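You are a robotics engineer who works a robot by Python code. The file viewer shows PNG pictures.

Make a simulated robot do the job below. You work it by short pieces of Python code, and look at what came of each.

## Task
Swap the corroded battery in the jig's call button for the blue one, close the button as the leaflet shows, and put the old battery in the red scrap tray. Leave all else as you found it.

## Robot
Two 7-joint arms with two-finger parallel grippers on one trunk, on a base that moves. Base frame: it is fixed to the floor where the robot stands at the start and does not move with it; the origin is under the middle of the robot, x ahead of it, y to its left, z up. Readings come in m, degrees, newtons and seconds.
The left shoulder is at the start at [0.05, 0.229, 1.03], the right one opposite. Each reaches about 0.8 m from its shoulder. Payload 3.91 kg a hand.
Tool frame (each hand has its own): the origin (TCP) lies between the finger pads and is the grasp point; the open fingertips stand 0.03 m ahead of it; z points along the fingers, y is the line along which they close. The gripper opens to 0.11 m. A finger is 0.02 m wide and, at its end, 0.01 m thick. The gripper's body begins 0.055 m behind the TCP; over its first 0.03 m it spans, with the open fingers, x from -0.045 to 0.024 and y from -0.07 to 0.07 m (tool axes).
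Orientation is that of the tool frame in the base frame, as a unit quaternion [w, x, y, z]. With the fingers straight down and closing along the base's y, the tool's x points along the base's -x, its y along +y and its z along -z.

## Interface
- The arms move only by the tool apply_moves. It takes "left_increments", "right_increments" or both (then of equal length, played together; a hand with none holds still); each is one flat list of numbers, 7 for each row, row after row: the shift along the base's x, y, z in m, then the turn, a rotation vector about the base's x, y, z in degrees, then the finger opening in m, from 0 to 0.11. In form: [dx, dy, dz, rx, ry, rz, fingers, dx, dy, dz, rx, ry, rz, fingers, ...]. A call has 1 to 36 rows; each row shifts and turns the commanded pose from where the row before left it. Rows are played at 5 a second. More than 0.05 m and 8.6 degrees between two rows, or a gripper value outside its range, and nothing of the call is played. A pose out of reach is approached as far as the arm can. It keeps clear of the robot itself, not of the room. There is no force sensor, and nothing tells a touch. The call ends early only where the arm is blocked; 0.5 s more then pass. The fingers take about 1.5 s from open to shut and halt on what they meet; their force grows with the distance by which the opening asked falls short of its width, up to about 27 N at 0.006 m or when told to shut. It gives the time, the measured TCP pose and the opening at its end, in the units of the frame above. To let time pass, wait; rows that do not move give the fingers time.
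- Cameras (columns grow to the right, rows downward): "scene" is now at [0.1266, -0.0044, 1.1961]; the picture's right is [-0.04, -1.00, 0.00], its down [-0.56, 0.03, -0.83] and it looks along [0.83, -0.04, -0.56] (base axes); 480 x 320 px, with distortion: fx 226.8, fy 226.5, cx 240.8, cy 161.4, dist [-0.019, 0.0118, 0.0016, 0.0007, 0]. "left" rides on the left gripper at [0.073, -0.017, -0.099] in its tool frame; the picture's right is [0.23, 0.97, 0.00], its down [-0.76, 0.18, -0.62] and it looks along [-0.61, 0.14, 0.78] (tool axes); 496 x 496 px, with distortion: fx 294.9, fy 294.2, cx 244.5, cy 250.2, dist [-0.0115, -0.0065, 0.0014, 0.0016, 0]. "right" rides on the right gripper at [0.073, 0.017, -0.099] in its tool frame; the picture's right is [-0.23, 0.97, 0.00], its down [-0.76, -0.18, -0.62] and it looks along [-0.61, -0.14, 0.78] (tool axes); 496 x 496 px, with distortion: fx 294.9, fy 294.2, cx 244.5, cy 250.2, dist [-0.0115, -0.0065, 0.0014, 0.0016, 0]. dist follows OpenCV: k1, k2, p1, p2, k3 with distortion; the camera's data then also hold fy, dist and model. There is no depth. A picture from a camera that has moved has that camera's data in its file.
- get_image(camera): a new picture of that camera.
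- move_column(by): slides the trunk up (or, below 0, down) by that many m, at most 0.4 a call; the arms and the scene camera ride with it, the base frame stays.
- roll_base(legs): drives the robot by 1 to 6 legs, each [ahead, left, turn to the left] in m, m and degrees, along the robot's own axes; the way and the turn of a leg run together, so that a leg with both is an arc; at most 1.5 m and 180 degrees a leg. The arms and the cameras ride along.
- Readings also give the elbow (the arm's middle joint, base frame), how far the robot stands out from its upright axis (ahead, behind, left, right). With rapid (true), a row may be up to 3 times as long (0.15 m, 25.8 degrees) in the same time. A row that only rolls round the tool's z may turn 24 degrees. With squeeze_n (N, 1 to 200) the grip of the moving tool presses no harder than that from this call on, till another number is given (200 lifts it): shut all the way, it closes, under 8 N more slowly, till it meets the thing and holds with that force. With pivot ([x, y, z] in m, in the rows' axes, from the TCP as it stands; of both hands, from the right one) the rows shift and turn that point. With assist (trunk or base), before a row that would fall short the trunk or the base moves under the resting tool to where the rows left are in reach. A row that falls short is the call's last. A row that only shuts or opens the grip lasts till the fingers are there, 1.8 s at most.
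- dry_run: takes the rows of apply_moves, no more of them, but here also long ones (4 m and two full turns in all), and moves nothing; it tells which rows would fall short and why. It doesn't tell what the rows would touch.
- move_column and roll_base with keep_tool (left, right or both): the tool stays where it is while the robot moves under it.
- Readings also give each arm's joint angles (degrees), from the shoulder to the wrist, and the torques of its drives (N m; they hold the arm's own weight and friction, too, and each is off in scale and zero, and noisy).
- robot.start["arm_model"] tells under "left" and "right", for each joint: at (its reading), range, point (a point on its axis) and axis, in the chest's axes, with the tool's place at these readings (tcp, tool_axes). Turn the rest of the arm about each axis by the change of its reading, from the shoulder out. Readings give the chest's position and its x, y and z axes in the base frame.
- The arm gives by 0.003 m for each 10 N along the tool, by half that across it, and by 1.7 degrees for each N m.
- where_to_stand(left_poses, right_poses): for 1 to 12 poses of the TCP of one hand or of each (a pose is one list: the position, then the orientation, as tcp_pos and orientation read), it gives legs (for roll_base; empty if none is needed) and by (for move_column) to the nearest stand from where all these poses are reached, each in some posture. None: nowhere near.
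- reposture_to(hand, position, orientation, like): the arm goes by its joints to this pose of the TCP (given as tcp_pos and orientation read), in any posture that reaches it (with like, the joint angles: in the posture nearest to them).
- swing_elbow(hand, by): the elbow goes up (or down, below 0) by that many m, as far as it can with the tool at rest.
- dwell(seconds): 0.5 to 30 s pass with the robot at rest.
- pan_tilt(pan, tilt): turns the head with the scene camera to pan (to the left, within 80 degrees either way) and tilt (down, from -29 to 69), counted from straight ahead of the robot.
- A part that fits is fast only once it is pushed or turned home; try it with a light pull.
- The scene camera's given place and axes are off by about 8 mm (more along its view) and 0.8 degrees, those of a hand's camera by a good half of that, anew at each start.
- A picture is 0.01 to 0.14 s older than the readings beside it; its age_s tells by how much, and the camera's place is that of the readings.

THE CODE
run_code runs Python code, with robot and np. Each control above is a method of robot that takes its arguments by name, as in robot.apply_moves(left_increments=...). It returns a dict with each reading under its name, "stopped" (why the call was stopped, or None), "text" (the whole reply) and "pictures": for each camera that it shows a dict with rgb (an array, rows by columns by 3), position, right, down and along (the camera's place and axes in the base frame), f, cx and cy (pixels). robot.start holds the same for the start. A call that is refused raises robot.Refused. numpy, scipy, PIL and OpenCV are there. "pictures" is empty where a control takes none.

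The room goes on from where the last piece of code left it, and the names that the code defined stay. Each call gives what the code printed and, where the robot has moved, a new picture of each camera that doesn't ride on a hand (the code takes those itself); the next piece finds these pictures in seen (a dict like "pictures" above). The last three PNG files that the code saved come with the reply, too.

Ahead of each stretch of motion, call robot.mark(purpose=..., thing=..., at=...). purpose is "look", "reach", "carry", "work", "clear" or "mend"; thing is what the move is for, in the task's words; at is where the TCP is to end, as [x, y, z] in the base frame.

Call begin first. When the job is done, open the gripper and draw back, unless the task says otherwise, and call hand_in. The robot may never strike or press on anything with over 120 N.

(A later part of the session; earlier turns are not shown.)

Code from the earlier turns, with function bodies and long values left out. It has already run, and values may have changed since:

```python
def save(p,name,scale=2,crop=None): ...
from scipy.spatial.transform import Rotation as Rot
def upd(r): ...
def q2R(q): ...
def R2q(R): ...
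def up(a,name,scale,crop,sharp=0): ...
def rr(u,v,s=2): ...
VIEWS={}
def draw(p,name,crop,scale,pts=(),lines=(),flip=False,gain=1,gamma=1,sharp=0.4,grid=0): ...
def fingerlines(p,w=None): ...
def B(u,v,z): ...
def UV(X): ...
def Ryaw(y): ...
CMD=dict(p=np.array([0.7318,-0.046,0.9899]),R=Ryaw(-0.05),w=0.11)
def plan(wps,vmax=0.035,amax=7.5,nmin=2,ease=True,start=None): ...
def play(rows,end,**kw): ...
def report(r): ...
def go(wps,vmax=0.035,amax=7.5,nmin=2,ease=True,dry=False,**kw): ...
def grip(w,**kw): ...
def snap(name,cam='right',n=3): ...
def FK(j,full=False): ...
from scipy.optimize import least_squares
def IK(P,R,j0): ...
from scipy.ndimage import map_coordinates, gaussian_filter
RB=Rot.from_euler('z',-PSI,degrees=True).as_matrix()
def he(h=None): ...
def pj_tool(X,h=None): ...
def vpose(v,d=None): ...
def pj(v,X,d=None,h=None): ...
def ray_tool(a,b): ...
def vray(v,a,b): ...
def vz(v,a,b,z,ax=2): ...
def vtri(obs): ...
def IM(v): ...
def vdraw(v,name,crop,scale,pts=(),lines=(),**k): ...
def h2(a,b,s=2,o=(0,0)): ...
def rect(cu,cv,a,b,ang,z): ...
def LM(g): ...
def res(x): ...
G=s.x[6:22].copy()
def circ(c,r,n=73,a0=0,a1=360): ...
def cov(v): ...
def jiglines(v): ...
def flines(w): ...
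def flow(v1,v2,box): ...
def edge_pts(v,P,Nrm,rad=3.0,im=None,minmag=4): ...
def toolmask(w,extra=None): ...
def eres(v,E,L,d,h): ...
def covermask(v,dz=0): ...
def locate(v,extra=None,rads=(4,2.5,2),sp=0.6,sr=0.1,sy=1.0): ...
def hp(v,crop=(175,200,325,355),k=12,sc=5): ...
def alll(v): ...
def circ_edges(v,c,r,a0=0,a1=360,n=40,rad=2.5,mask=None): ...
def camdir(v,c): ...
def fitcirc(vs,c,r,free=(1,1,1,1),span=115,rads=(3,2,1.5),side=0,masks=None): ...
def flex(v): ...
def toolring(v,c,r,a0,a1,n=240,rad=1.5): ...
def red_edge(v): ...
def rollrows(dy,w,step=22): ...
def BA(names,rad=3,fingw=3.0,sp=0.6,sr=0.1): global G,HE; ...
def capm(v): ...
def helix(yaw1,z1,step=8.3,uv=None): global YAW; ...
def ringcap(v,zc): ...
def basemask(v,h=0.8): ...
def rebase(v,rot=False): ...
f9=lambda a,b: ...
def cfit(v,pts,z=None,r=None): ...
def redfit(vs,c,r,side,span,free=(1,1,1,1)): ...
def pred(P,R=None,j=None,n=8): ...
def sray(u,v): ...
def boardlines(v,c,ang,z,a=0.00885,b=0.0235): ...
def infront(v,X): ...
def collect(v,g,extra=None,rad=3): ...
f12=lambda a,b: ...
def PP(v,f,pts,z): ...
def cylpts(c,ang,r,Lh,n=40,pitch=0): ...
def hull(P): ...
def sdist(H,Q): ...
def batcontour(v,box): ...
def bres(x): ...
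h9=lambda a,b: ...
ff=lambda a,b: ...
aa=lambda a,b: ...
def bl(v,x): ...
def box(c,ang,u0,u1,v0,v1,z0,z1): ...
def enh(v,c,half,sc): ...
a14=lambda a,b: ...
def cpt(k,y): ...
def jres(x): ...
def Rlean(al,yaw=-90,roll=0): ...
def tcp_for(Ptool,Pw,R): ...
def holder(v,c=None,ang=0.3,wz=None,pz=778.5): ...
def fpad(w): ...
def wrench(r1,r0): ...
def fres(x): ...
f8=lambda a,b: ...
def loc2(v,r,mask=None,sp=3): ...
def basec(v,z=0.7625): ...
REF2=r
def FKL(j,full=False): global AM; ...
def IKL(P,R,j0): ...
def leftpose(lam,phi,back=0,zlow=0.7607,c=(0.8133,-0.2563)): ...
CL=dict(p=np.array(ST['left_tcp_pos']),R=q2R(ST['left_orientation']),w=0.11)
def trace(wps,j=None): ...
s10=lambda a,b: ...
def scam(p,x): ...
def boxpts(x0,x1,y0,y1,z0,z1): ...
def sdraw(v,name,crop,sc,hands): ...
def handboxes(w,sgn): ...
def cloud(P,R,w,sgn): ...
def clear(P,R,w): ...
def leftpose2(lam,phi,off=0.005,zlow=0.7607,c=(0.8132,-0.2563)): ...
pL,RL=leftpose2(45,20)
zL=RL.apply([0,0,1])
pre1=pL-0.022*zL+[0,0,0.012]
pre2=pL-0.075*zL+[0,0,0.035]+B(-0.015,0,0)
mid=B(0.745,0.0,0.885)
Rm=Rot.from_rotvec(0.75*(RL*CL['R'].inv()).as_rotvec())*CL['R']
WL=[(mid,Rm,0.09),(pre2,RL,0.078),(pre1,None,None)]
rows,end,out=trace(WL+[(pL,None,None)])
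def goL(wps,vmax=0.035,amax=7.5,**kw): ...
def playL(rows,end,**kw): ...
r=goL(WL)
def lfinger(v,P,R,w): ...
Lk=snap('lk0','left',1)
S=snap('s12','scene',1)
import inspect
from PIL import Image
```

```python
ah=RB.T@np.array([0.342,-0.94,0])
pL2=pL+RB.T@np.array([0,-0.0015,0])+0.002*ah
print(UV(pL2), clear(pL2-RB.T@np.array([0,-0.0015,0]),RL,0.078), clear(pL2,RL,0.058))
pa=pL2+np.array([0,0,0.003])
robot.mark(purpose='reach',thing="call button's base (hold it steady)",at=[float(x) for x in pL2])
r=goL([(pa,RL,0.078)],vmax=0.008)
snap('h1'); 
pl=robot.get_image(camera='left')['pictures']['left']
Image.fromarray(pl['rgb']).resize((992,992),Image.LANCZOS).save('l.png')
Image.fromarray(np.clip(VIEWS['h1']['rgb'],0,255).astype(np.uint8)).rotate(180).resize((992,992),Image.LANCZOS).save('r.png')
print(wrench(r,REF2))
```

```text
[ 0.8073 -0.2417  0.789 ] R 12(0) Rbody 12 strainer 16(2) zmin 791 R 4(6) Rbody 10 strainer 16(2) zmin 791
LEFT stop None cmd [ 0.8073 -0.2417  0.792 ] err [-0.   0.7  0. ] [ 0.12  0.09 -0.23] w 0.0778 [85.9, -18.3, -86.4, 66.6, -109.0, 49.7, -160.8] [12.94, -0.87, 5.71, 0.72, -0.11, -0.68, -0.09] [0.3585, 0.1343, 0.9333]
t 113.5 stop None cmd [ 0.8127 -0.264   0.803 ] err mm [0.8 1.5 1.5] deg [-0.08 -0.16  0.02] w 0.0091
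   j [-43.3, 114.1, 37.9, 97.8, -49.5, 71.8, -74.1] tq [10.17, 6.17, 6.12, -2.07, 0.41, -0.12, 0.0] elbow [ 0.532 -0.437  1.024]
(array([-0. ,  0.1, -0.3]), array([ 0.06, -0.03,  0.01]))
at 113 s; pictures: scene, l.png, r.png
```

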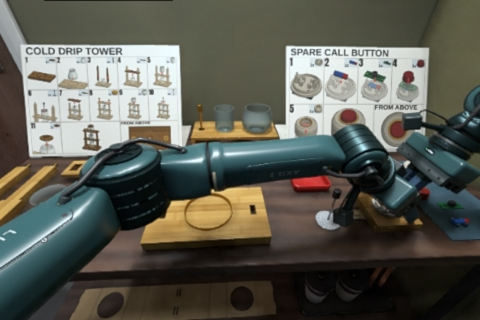

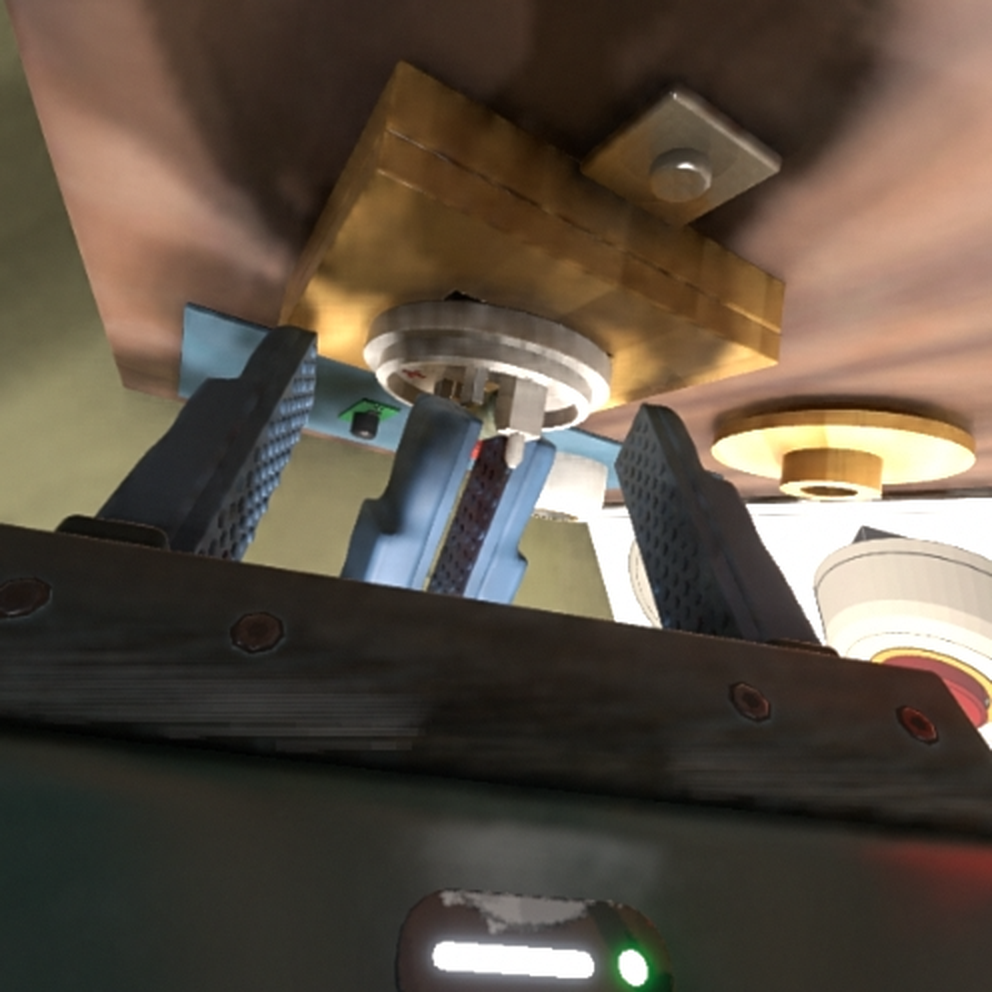

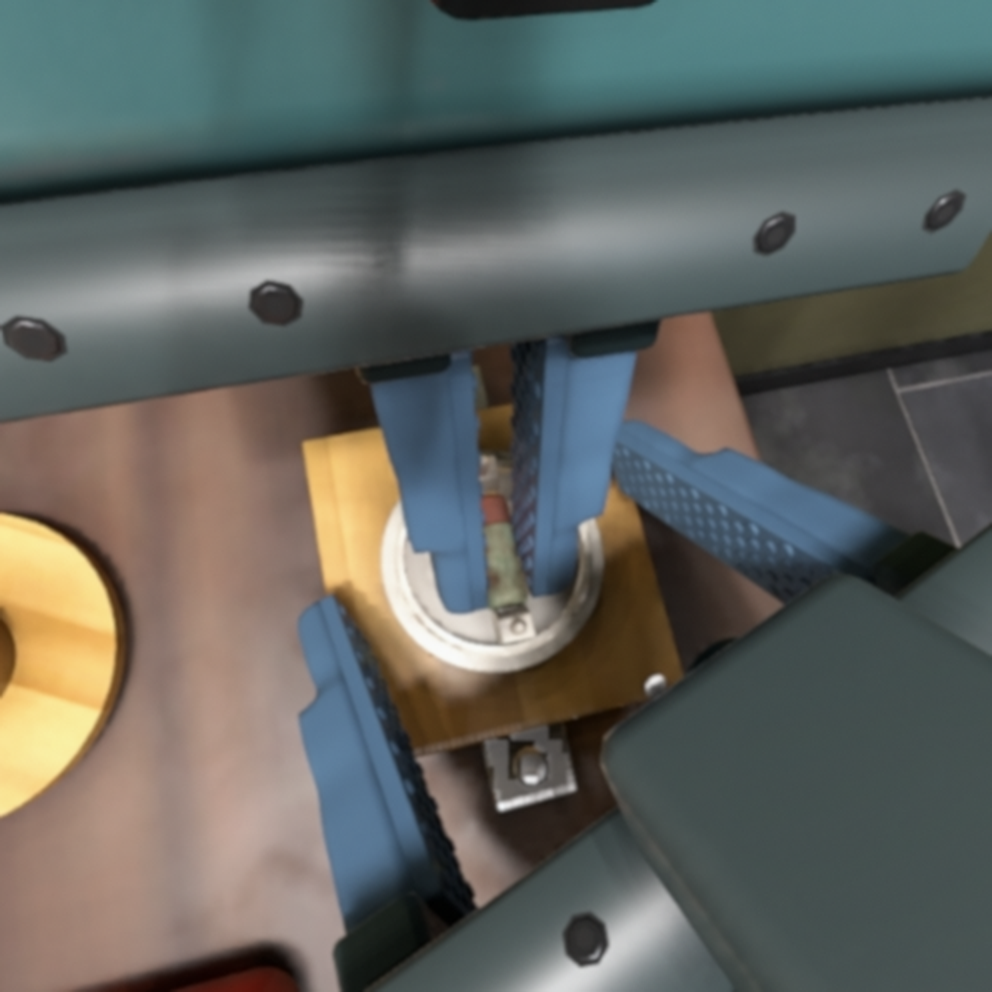

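```python
def lsnap(name,n=3):
    rs=[robot.get_image(camera='left') for i in range(n)]
    p=dict(rs[-1]['pictures']['left']); p['rgb']=np.mean([x['pictures']['left']['rgb'].astype(np.float32) for x in rs],0)
    p['tp']=np.array(rs[-1]['left_tcp_pos']) if 'left_tcp_pos' in rs[-1] else None
    LV[name]=p; return p
LV={}
def lpj(p,Xb):   # bench coords -> flipped left picture
    X=np.array([B(*x) for x in np.atleast_2d(Xb)])-np.array(p['position'])
    c=np.c_[X@np.array(p['right']),X@np.array(p['down']),X@np.array(p['along'])]
    x,y=c[:,0]/c[:,2],c[:,1]/c[:,2]; r2=x*x+y*y; D=p['dist']; k=1+D[0]*r2+D[1]*r2*r2
    xd=x*k+2*D[2]*x*y+D[3]*(r2+2*x*x); yd=y*k+D[2]*(r2+2*y*y)+2*D[3]*x*y
    return np.c_[495-(p['f']*xd+p['cx']),495-(p['fy']*yd+p['cy'])]
p=lsnap('h1')
def circ(c,r,z,n=72): a=np.linspace(0,2*np.pi,n); return np.c_[c[0]+r*np.cos(a),c[1]+r*np.sin(a),np.full(n,z)]
def lpads(P,R,w): return [np.array([UV(P+R.apply(q)) for q in np.array([[.01,s*w/2,0.0],[.01,s*w/2,.03],[-.01,s*w/2,.03],[-.01,s*w/2,0.0]])]) for s in(1,-1)]
bc=(0.8121,-0.2571)
P_=np.array(r['left_tcp_pos']); R_=q2R(r['left_orientation'])
ls=[lpj(p,circ(bc,.0297,.7625)),lpj(p,circ(bc,.0297,.7561)),lpj(p,circ(bc,.0265,.768))]+[lpj(p,q) for q in lpads(P_,R_,0.078)]
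draw(dict(rgb=p['rgb'][::-1,::-1]),'l.png',(130,200,390,400),5,lines=ls,gamma=0.7)
VIEWS['h1']['d']=np.zeros(6)
ks=list(VIEWS); print(ks[-6:],[VIEWS[k].get('d') for k in ks[-6:]])
```

```text
['j3', 'j4', 's11', 'k0', 'lk0', 's12'] [array([ 0.2898, -0.3485, -0.1028, -0.0107, -0.0056,  0.1809]), array([ 0.0702, -0.8071,  0.5313, -0.0083, -0.0092,  0.1836]), None, array([-0.0267, -0.8957, -0.2167, -0.0429, -0.0071,  0.2348]), None, None]
at 113 s; pictures: l.png
```

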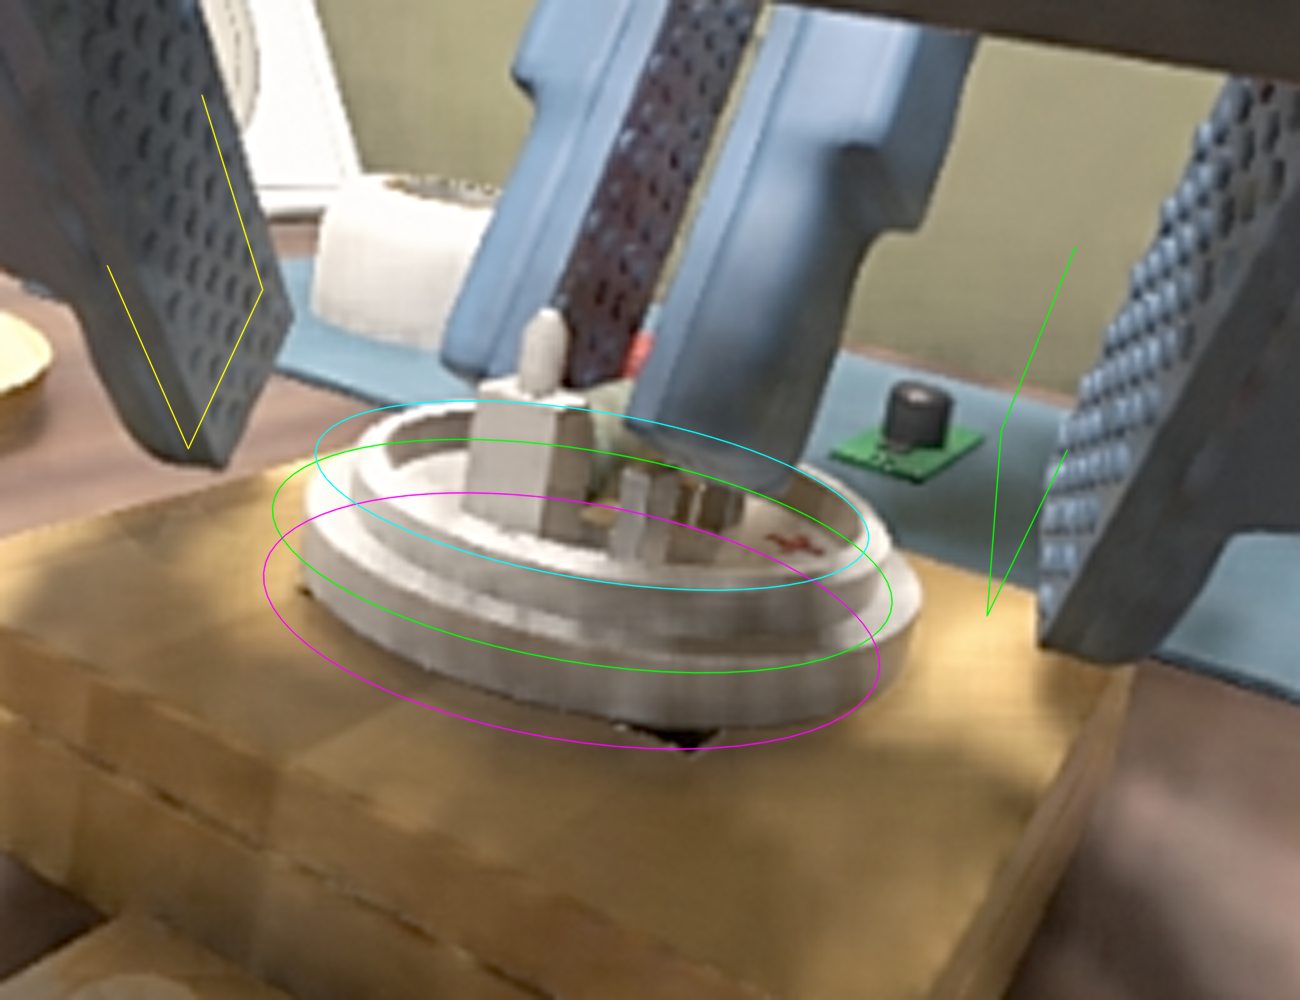

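```python
def circ(c,r,z=None,n=72):
    a=np.linspace(0,2*np.pi,n); return np.c_[c[0]+r*np.cos(a),c[1]+r*np.sin(a),np.full(n,c[2] if z is None else z)]
import types
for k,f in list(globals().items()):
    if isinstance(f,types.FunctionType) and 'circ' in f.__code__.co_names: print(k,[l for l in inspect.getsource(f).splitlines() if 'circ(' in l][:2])
def asview(name,p):
    Rc=np.c_[p['right'],p['down'],p['along']]; U_,_,Vt=np.linalg.svd(Rc); Rc=U_@Vt
    t,R=he(); Rt=Rc@R.T; P=np.array(p['position'])-Rt@t
    VIEWS[name]=dict(rgb=p['rgb'],cmd=dict(p=P,R=Rot.from_matrix(Rt),w=0.11),w=0.11,d=np.zeros(6))
asview('lh1',LV['h1'])
def lfit(v,bcen=(0.8121,-0.2571),rads=(8,4,2.5,2),segs=[('jFL','jFR'),('jBL','jFL')],extra=()):
    L=LM(G); im=gaussian_filter(IM(v),(0.7,0.7,0))
    for rad in rads:
        XS=[];QS=[];NS=[]
        curves=[L[a]+np.linspace(f0,f1,20)[:,None]*(L[b]-L[a]) for a,b,f0,f1 in segs]+list(extra)
        for X in curves:
            P=pj(v,X); T=np.gradient(P,axis=0); T/=np.linalg.norm(T,axis=1)[:,None]; N=np.c_[-T[:,1],T[:,0]]
            off,ok,st=edge_pts(v,P,N,rad,im); XS.append(X[ok]);QS.append((P+off[:,None]*N)[ok]);NS.append(N[ok])
        X,Q,N=map(np.concatenate,(XS,QS,NS))
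        s=least_squares(lambda d:np.r_[d[:3]/5,d[3:]/0.5,((pj(v,X,d)-Q)*N).sum(1)],VIEWS[v]['d'],loss='soft_l1',f_scale=0.5); VIEWS[v]['d']=s.x
    print(s.x.round(2),len(X),np.median(np.abs(s.fun[6:])))
L=LM(G)
J=np.array([L[k] for k in('jFL','jFR','jBR','jBL','jFL')])
vdraw('lh1','l.png',(90,180,420,480),4,lines=[pj('lh1',J),pj('lh1',J-[0,0,.0164]),pj('lh1',circ(bc,.0297,.7625))],gamma=0.6)
print(L)
```

```text
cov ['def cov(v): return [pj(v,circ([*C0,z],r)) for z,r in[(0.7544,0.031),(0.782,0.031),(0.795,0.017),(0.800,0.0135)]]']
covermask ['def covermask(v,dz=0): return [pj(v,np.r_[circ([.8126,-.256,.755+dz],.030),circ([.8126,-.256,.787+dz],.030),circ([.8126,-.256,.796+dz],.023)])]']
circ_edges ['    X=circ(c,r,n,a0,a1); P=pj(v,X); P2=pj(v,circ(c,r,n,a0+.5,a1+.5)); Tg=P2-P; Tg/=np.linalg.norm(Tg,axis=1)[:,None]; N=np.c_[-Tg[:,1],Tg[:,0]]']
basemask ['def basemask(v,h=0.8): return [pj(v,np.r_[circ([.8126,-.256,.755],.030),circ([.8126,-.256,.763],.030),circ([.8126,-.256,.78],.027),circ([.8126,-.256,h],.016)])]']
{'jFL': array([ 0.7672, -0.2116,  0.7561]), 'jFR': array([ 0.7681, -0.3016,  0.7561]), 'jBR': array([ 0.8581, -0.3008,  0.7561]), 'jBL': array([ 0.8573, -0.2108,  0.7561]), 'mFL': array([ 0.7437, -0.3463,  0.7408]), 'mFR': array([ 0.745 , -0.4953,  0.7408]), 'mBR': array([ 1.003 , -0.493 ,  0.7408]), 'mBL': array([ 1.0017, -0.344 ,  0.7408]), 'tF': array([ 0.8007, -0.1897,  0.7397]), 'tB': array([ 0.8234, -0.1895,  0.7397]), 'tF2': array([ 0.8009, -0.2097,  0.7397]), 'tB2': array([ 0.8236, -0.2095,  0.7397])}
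at 113 s; pictures: l.png
```

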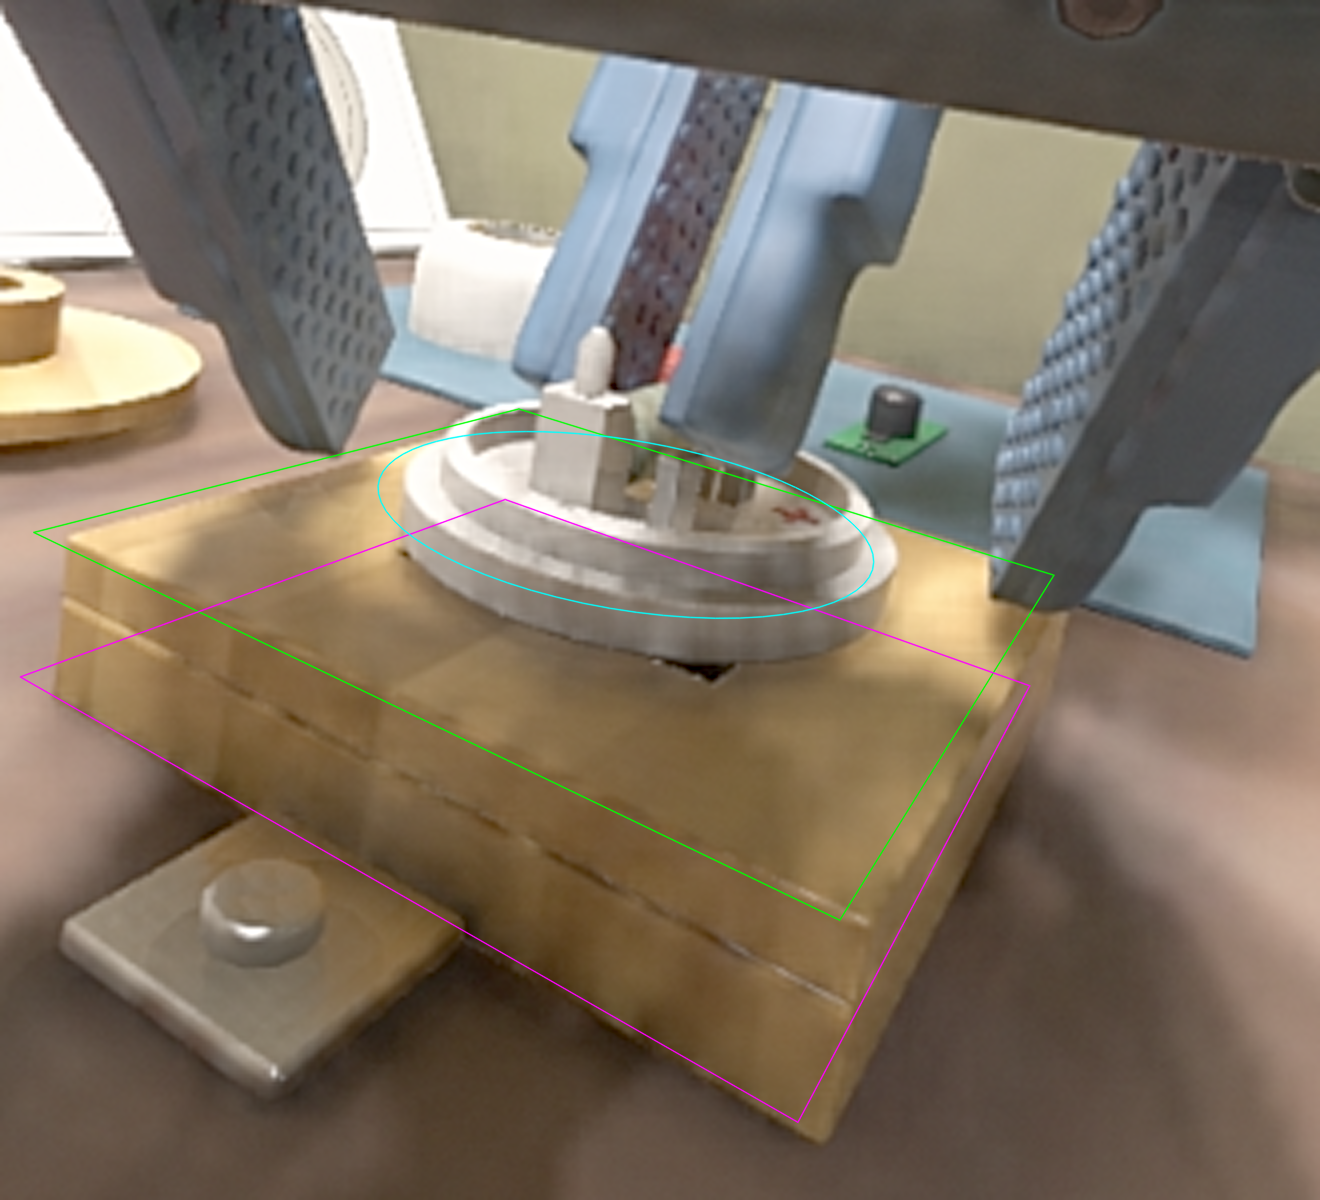

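```python
def circ(c,r,n=48,a0=0,a1=360):
    a=np.radians(np.linspace(a0,a1,n)); return np.c_[c[0]+r*np.cos(a),c[1]+r*np.sin(a),np.full(n,c[2])]
hh=lambda a,b:((a+.5)/4-.5+90,(b+.5)/4-.5+180)
dz=np.array([0,0,.0164])
obs=[(L['jBL'],hh(68,538)),(L['jBL']-dz,hh(54,697)),(L['jFL'],hh(870,922)),(L['jFL']-dz,hh(822,1143)),(L['mFL'],hh(1251,655)),(L['mFR'],hh(1268,470)),(np.array([0.812,-0.2572+0.0197,0.784]),hh(600,326))]
s=least_squares(lambda d:np.r_[d[:3]/5,d[3:]/0.5,np.concatenate([pj('lh1',X,d)[0]-q for X,q in obs])],np.zeros(6)); VIEWS['lh1']['d']=s.x; print(s.x.round(2),s.fun[6:].round(1))
vdraw('lh1','l.png',(90,180,420,480),4,lines=[pj('lh1',J),pj('lh1',J-dz),pj('lh1',circ([*bc,.7625],.0297)),pj('lh1',circ([*bc,.768],.0265))],gamma=0.6)
# left finger corners: rays + the known opening along tool y
yb=UV(R_.as_matrix()[:,1]) if False else RB@R_.as_matrix()[:,1]
def pair(q1,q2,w):
    o,d1=vray('lh1',*q1); o,d2=vray('lh1',*q2)
    t=np.linalg.lstsq(np.c_[d1,-d2],yb*w,rcond=None)[0]; return o+t[0]*d1,o+t[1]*d2
A,Bq=pair(hh(340,455),hh(992,596),0.078); print(A,Bq,(A+Bq)/2,(A-Bq))
m=(A+Bq)/2-[*bc,0]; print('along y',m@yb*1000,'along approach',m@np.array([.342,-.94,0])*1000,'z',m[2])
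print('model',UV(P_+R_.apply([0.01,0,0.03])))
```

```text
[ 2.43  1.3   0.11 -0.25 -0.13  0.57] [-1.9 -0.5 -2.  -4.2  0.8  1.4  2.  -2.9  1.6 -2.2  0.6  1.  -1.6  7.8]
[ 0.8463 -0.2396  0.7631] [ 0.7729 -0.2659  0.763 ] [ 0.8096 -0.2528  0.763 ] [0.0734 0.0263 0.0002]
along y -1.427700044766387 along approach -4.925656643727382 z 0.763049841501211
model [ 0.812  -0.2542  0.7637]
at 113 s; pictures: l.png
```

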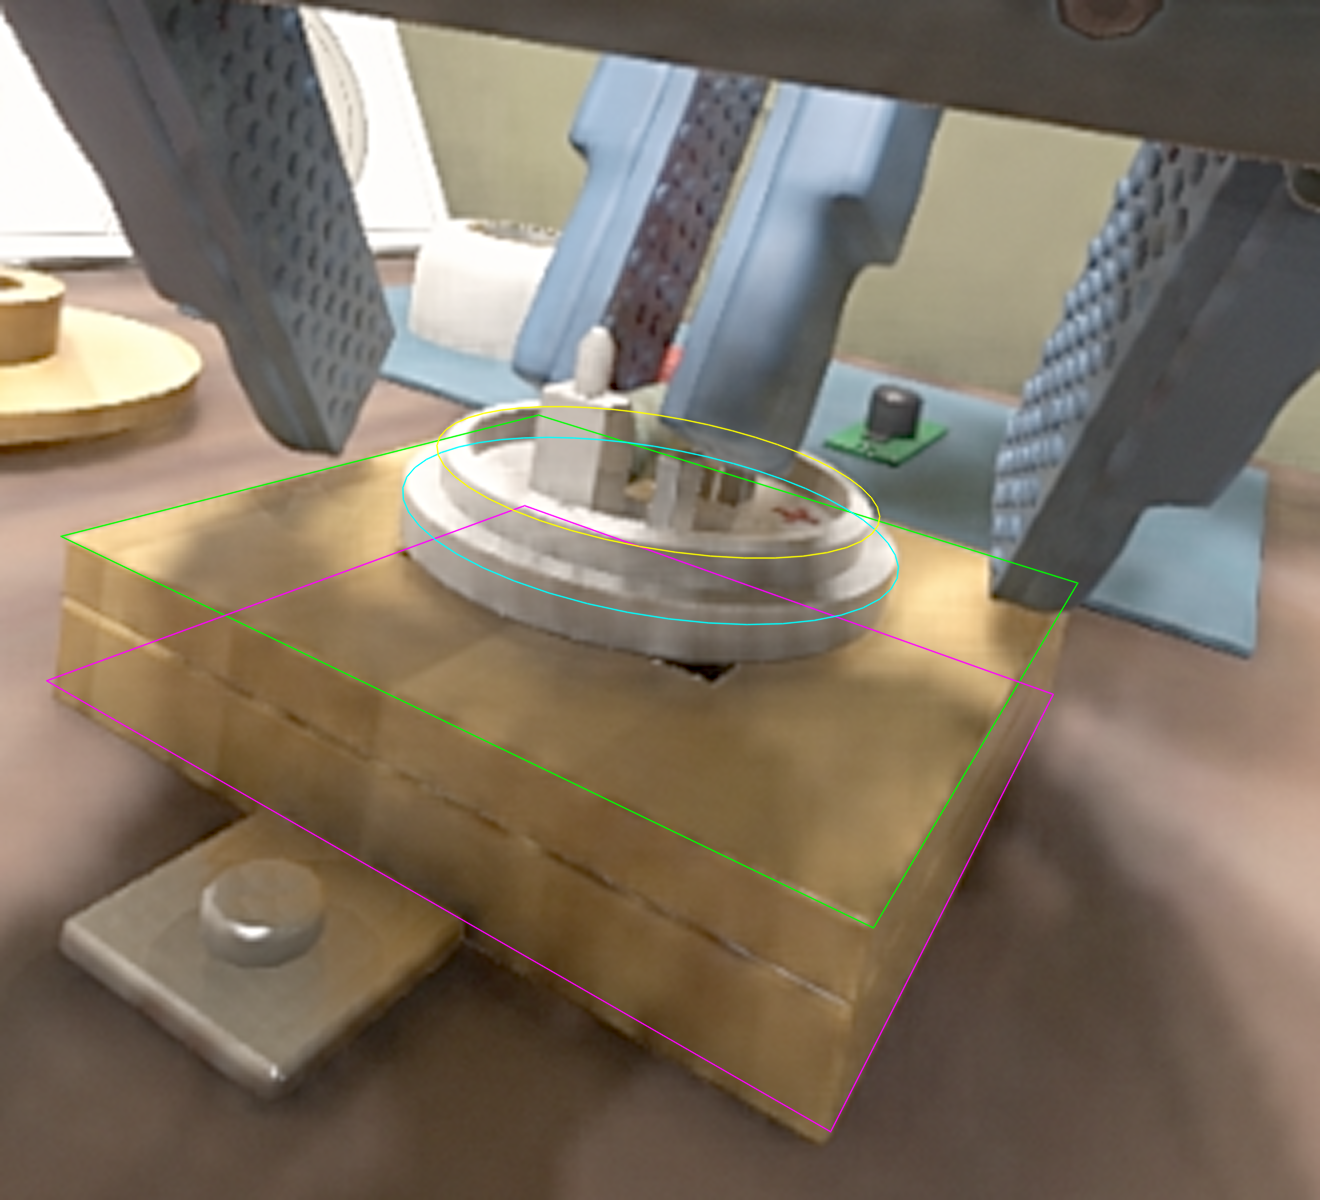

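```python
pH=CL['p']+RB.T@(yb*0.0012+np.array([.342,-.94,0])*0.0005)+np.array([0,0,-0.003])
r0=goL([(pH,RL,0.068)],vmax=0.004)
r=playL([[0,0,0,0,0,0,0.0]],dict(w=0.0),squeeze_n=22)
print(wrench(r,REF2))
p=lsnap('h2'); asview('lh2',p); VIEWS['lh2']['d']=VIEWS['lh1']['d'].copy(); snap('h2')
vdraw('lh2','l.png',(120,180,400,420),4,gamma=0.6)
vdraw('h2','r.png',(130,150,400,400),4,gamma=0.9)
```

```text
LEFT stop None cmd [ 0.8086 -0.2418  0.789 ] err [-0.3  0.3  0.6] [-0.01 -0.08 -0.19] w 0.0678 [85.7, -18.4, -86.5, 66.1, -108.9, 49.5, -161.3] [12.13, -0.8, 6.25, 0.64, -0.17, -0.69, -0.03] [0.3585, 0.1343, 0.9333]
t 114.2 stop None cmd [ 0.8127 -0.264   0.803 ] err mm [0.8 1.5 1.5] deg [ 0.01 -0.09  0.03] w 0.0091
   j [-43.3, 114.1, 37.9, 97.8, -49.5, 71.8, -74.1] tq [10.25, 6.12, 6.08, -1.95, 0.42, -0.09, 0.02] elbow [ 0.532 -0.437  1.024]
LEFT stop None cmd [ 0.8086 -0.2418  0.789 ] err [-0.4  0.7  0.4] [ 0.    0.24 -0.03] w 0.0576 [85.6, -18.3, -86.5, 66.2, -108.9, 49.5, -161.1] [13.16, -0.28, 6.17, -0.17, -0.65, -0.58, -0.01] [0.3585, 0.1343, 0.9333]
t 115.2 stop None cmd [ 0.8127 -0.264   0.803 ] err mm [1.4 1.6 1.7] deg [-0.09 -0.32 -0.02] w 0.0091
   j [-43.3, 114.2, 38.0, 97.7, -49.5, 71.7, -74.2] tq [9.76, 6.18, 5.76, -1.42, 0.6, 0.3, 0.02] elbow [ 0.532 -0.437  1.024]
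(array([ 2.3, -0.4, -0.1]), array([ 0.07, -0.06,  0.01]))
at 115 s; pictures: scene, l.png, r.png
```

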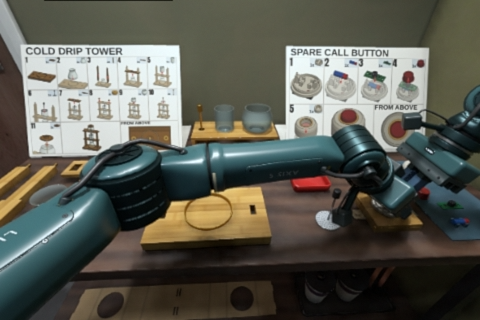

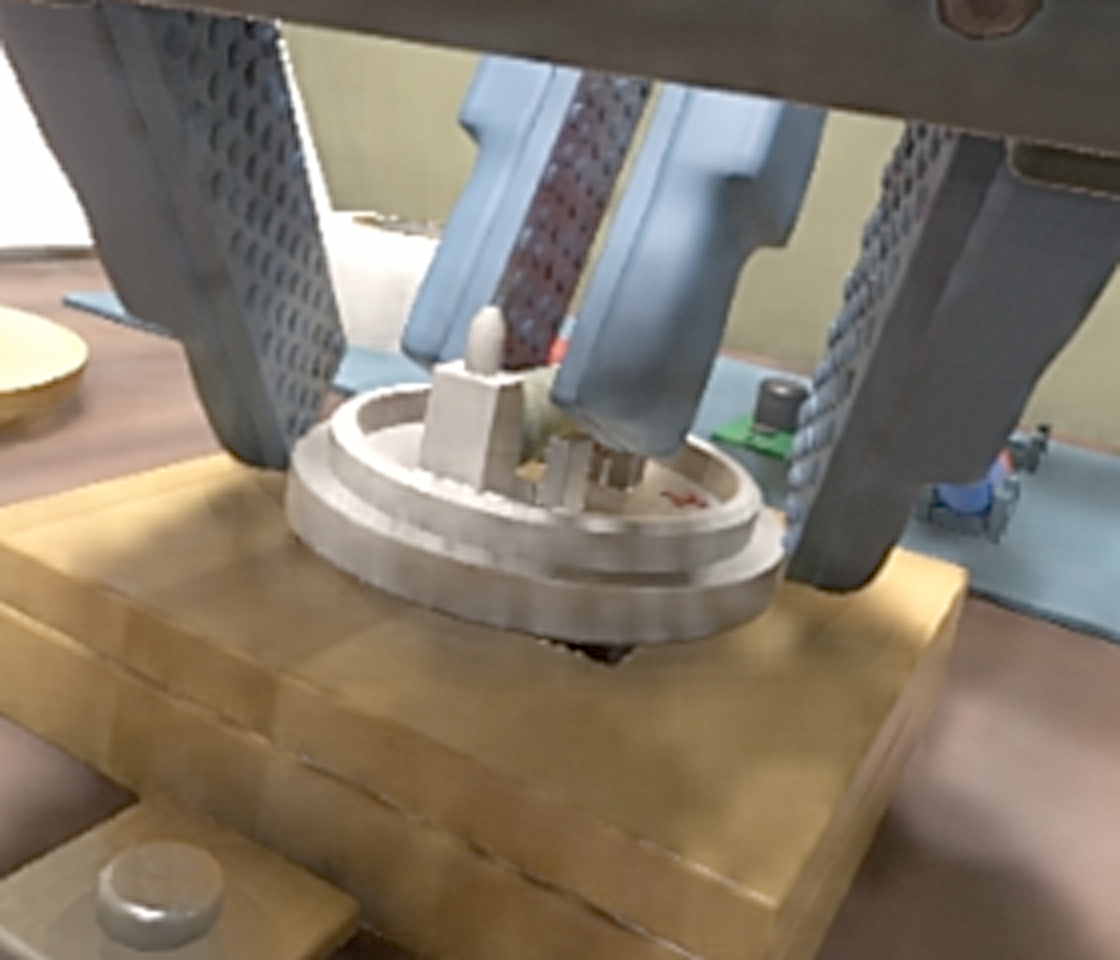

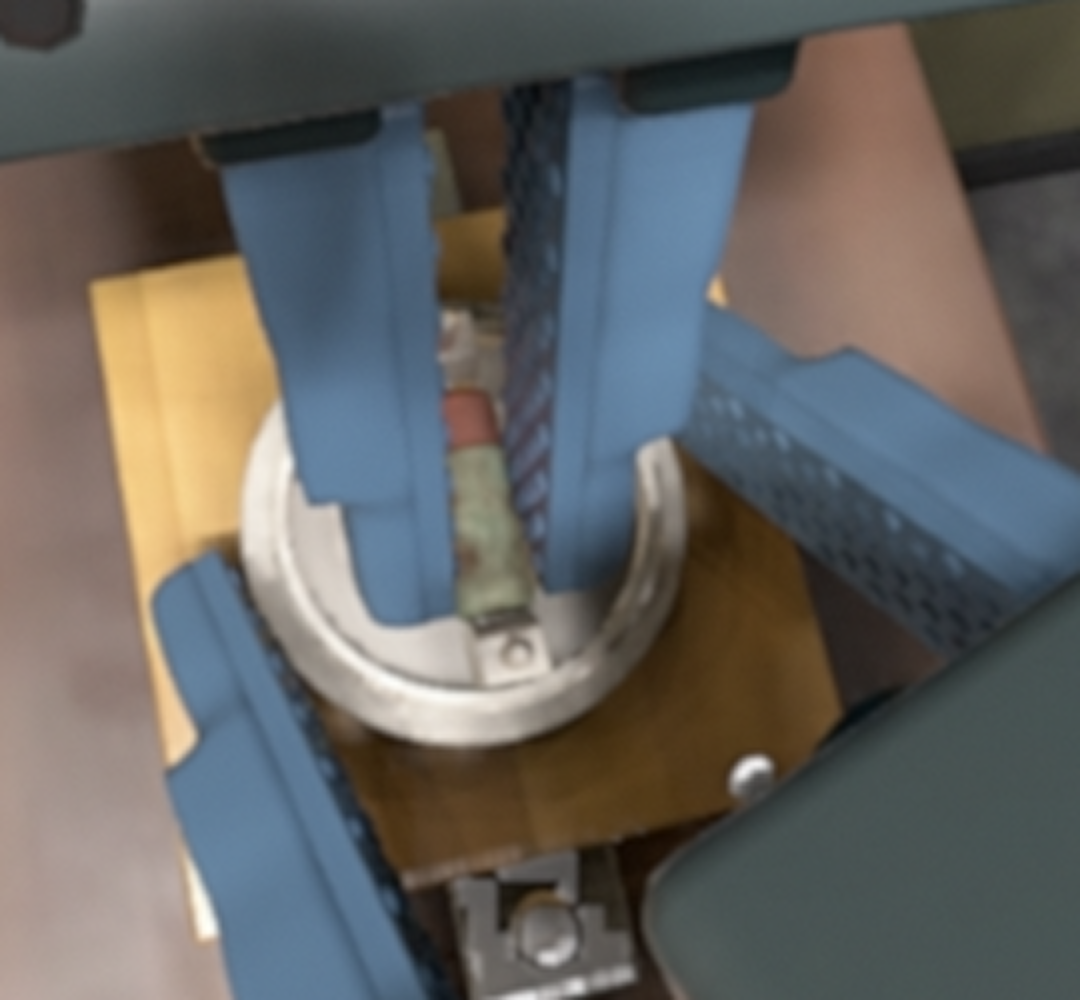

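```python
print([clear(CL['p']-[0,0,k],RL,0.058) for k in(0,.01,.02,.03)])
rh=r
robot.mark(purpose='work',thing='corroded battery (pull it out of the holder)',at=[float(x) for x in CMD['p']+[0,0,0.012]])
r=go([(CMD['p']+[0,0,0.012],None,0.0)],vmax=0.004,squeeze_n=27)
print(wrench(r,REF2), r['left_tcp_pos'],rh['left_tcp_pos'],r['left_grip_width'])
p=lsnap('h3'); asview('lh3',p); VIEWS['lh3']['d']=VIEWS['lh1']['d'].copy(); snap('h3')
vdraw('lh3','l.png',(120,180,400,420),4,gamma=0.6)
vdraw('h3','r.png',(130,150,400,400),4,gamma=0.9)
```

```text
['R 3(6) Rbody 10 strainer 16(2) zmin 791', 'R 8(8) Rbody 15 strainer 8(2) zmin 781', 'R 10(7) Rbody 11 strainer 0(2) zmin 771', 'R 8(0) Rbody 8 strainer -6(2) zmin 761']
t 116.4 stop None cmd [ 0.8127 -0.264   0.815 ] err mm [1.3 0.6 0.6] deg [-0.12  0.27 -0.05] w 0.0091
   j [-42.2, 114.7, 38.3, 97.1, -48.6, 73.6, -73.8] tq [10.48, 6.2, 6.07, -2.32, 0.44, -0.02, 0.0] elbow [ 0.528 -0.438  1.026]
(array([ 0.4,  0.8, -1.1]), array([ 0.01, -0.06, -0.01])) [0.8381, -0.0948, 0.7915] [0.8381, -0.0941, 0.7894] 0.0576
at 116 s; pictures: scene, l.png, r.png
```

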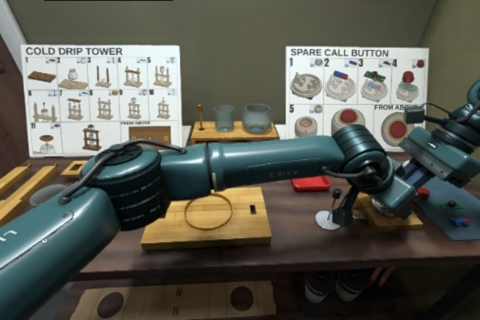

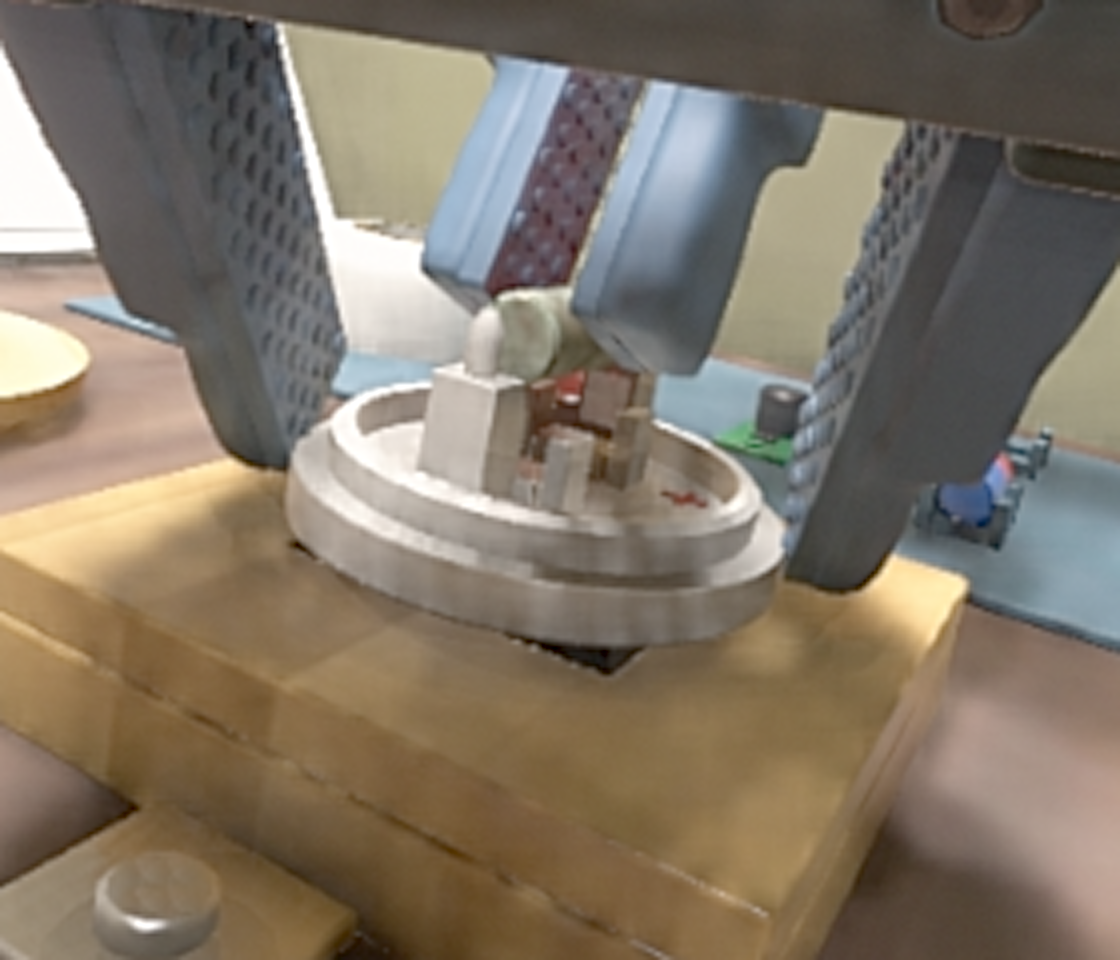

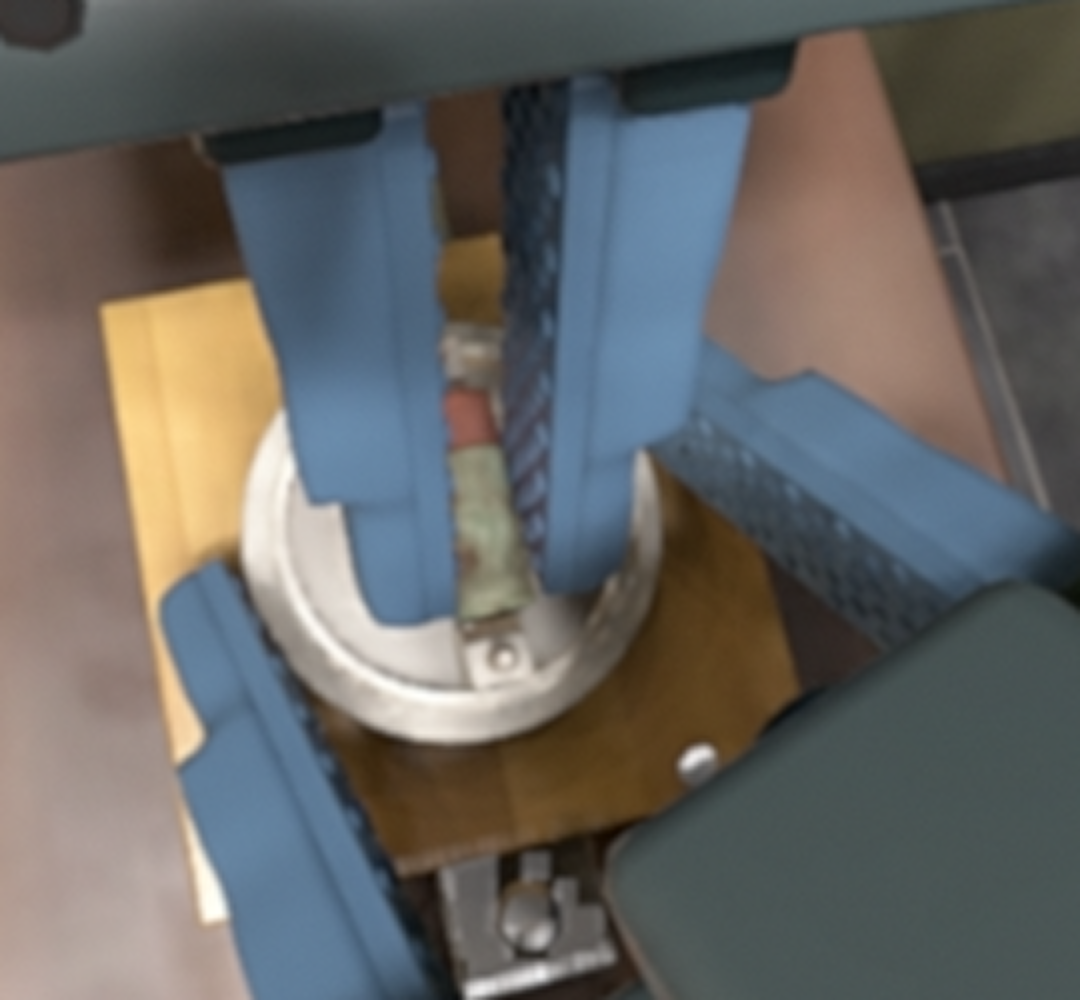

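```python
robot.mark(purpose='carry',thing='corroded battery (to the red scrap tray)',at=[float(x) for x in B(0.908,-0.142,0.785)])
r=go([(CMD['p']+RB.T@np.array([0,-0.001,0.013]),None,0.0)],vmax=0.008)
print(wrench(r,REF2), r['left_tcp_pos'],rh['left_tcp_pos'],r['left_grip_width'],r['left_joint torques'])
p=lsnap('h4'); asview('lh4',p); VIEWS['lh4']['d']=VIEWS['lh1']['d'].copy(); snap('h4')
vdraw('lh4','l.png',(180,200,330,350),8,gamma=0.7)
vdraw('h4','r.png',(130,150,400,400),4,gamma=0.9)
```

```text
t 117.5 stop None cmd [ 0.8127 -0.265   0.828 ] err mm [ 0.2 -0.   0.7] deg [-0.12  0.27 -0.05] w 0.0091
   j [-41.9, 114.2, 40.7, 96.6, -48.8, 76.2, -72.6] tq [10.53, 6.61, 5.93, -1.8, 0.42, -0.1, 0.06] elbow [ 0.531 -0.435  1.027]
(array([ 0.1, -0.6, -0.3]), array([ 0.17, -0.05,  0.06])) [0.8388, -0.0936, 0.7899] [0.8381, -0.0941, 0.7894] 0.0576 [12.03, 0.05, 5.66, -0.82, -0.43, -0.59, -0.07]
at 117 s; pictures: scene, l.png, r.png
```

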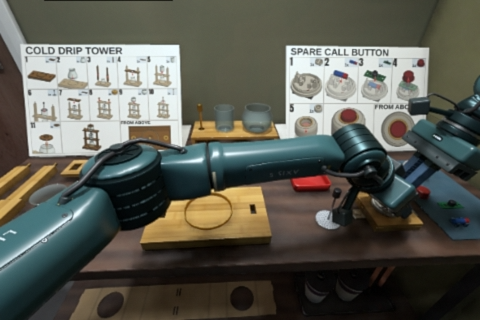

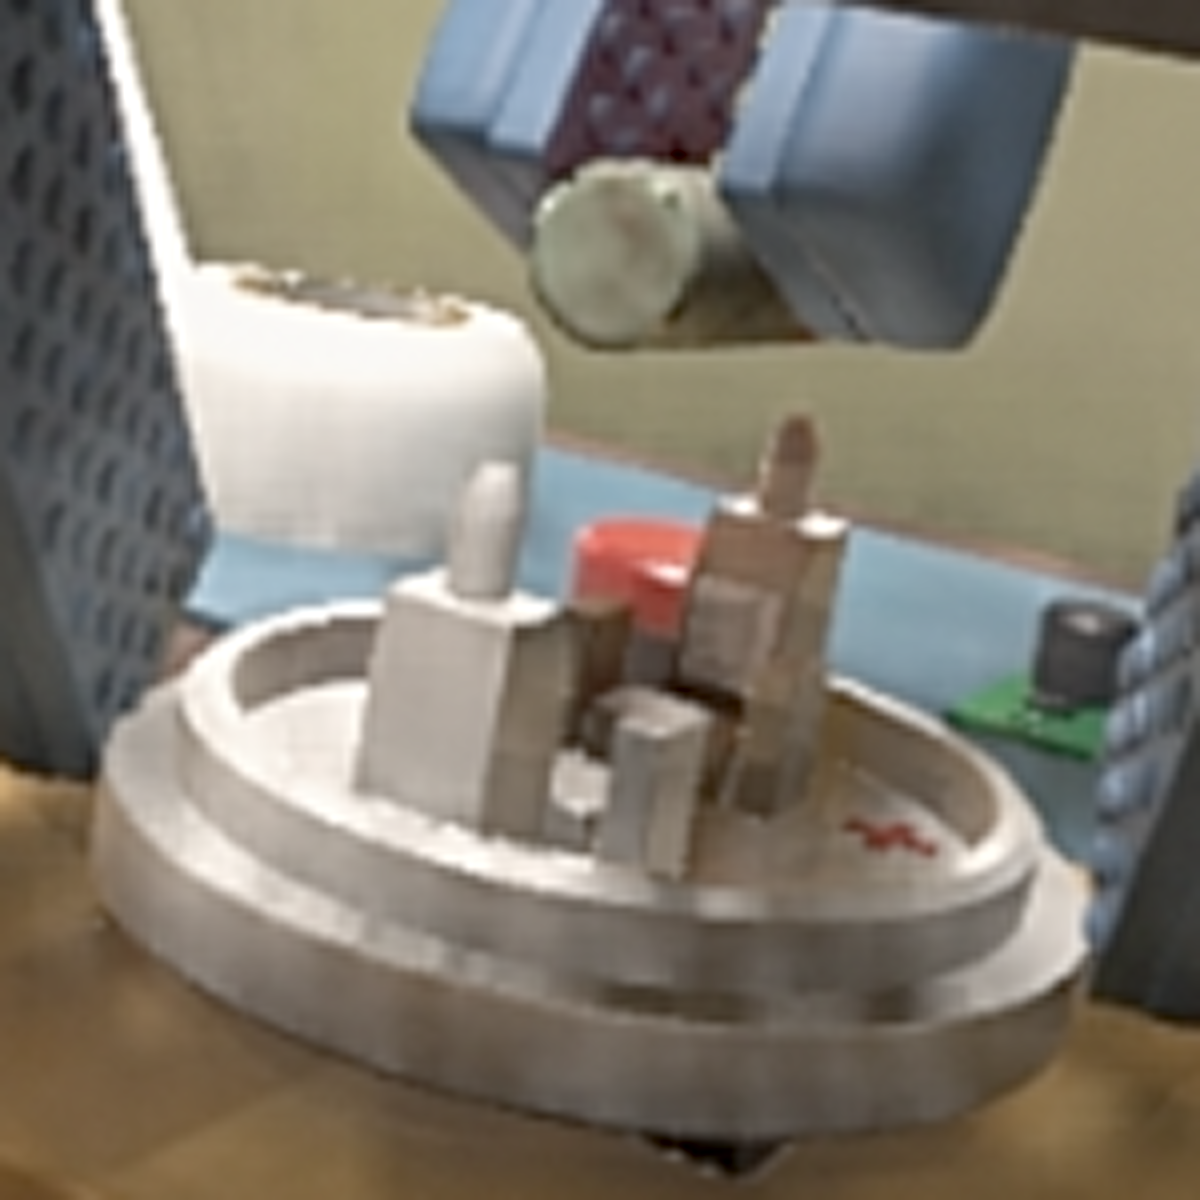

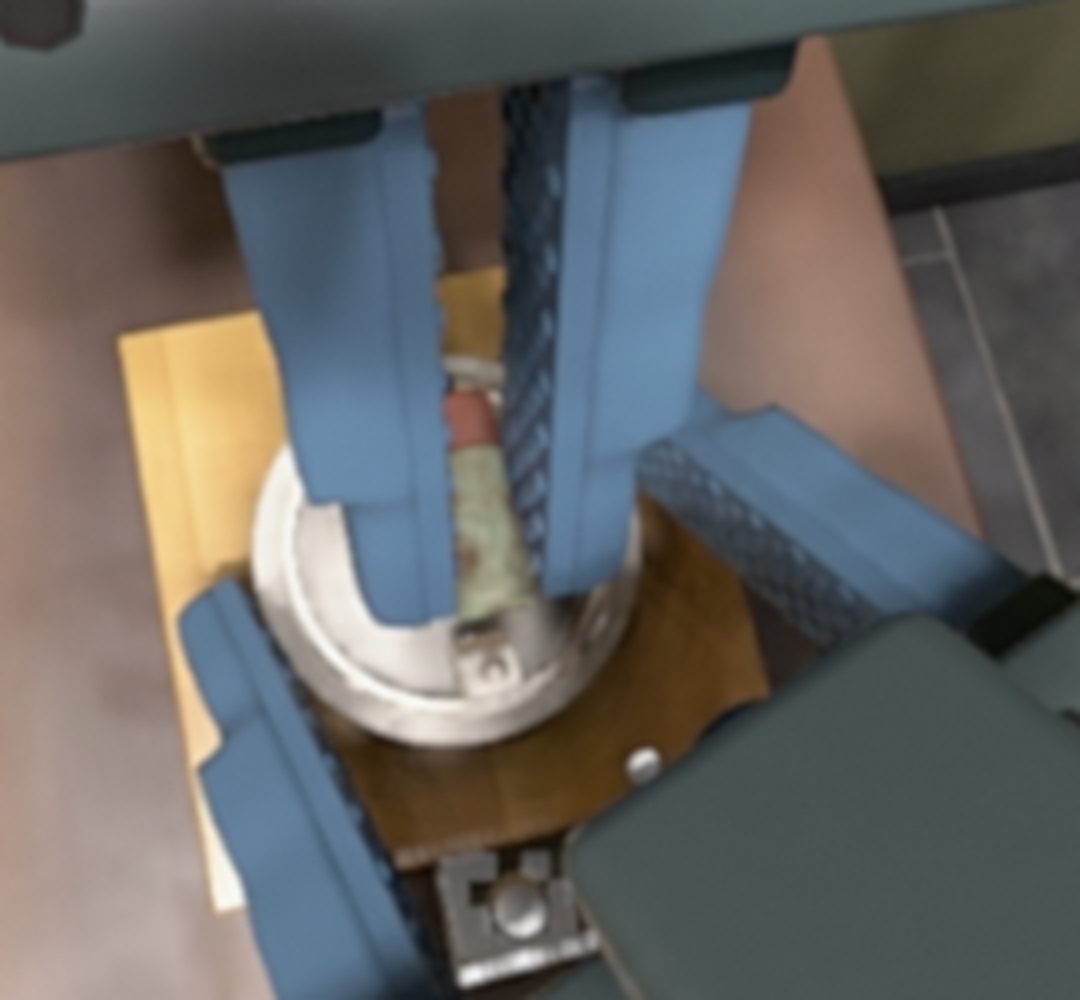

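```python
from scipy.spatial import cKDTree
RT=cKDTree(cloud(CMD['p'],CMD['R'],0.009,1)[0])
print([UV(Rm.as_matrix()[:,i]).round(2) for i in range(3)], UV(mid))
def pathclear(pts,R,w):
    for a,b in zip(pts[:-1],pts[1:]):
        for f in(0,.25,.5,.75): q=a+f*(b-a); print(UV(q),clear(q,R,w))
e1=B(0.7985,-0.214,0.812); e2=B(0.775,-0.165,0.862); park=B(0.735,-0.01,0.895)
pathclear([CL['p'],e1,e2,park],RL,0.078)
rows,end=plan([(e1,RL,0.078),(e2,RL,0.078),(park,RL,0.078)],0.03,7.5,start=CL)
print(len(rows),robot.dry_run(left_increments=[float(x) for row in rows for x in row])['text'])
```

```text
[array([-0.54,  0.63, -0.56]), array([ 0.79,  0.6 , -0.09]), array([ 0.28, -0.5 , -0.82])] [0.745 0.    0.885]
[ 0.8086 -0.2418  0.789 ] R 20(7) Rbody 22 strainer 16(2) zmin 791
[ 0.8061 -0.2348  0.7947] R 20(7) Rbody 28 strainer 20(2) zmin 797
[ 0.8036 -0.2279  0.8005] R 21(5) Rbody 30 strainer 24(0) zmin 803
[ 0.801  -0.2209  0.8062] R 21(5) Rbody 34 strainer 23(0) zmin 808
[ 0.7985 -0.214   0.812 ] R 21(5) Rbody 40 strainer 22(0) zmin 814
[ 0.7926 -0.2017  0.8245] R 26(5) Rbody 54 strainer 27(0) zmin 827
[ 0.7867 -0.1895  0.837 ] R 33(6) Rbody 63 strainer 33(7) zmin 839
[ 0.7809 -0.1772  0.8495] R 46(6) Rbody 69 strainer 32(7) zmin 852
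[ 0.775 -0.165  0.862] R 62(6) Rbody 79 strainer 31(5) zmin 864
[ 0.765  -0.1263  0.8702] R 100(6) Rbody 117 strainer 20(5) zmin 872
[ 0.755  -0.0875  0.8785] R 138(6) Rbody 155 strainer 48(5) zmin 881
[ 0.745  -0.0487  0.8868] R 176(6) Rbody 194 strainer 82(5) zmin 889
11 every row is in reach
at 117 s; pictures: scene
```

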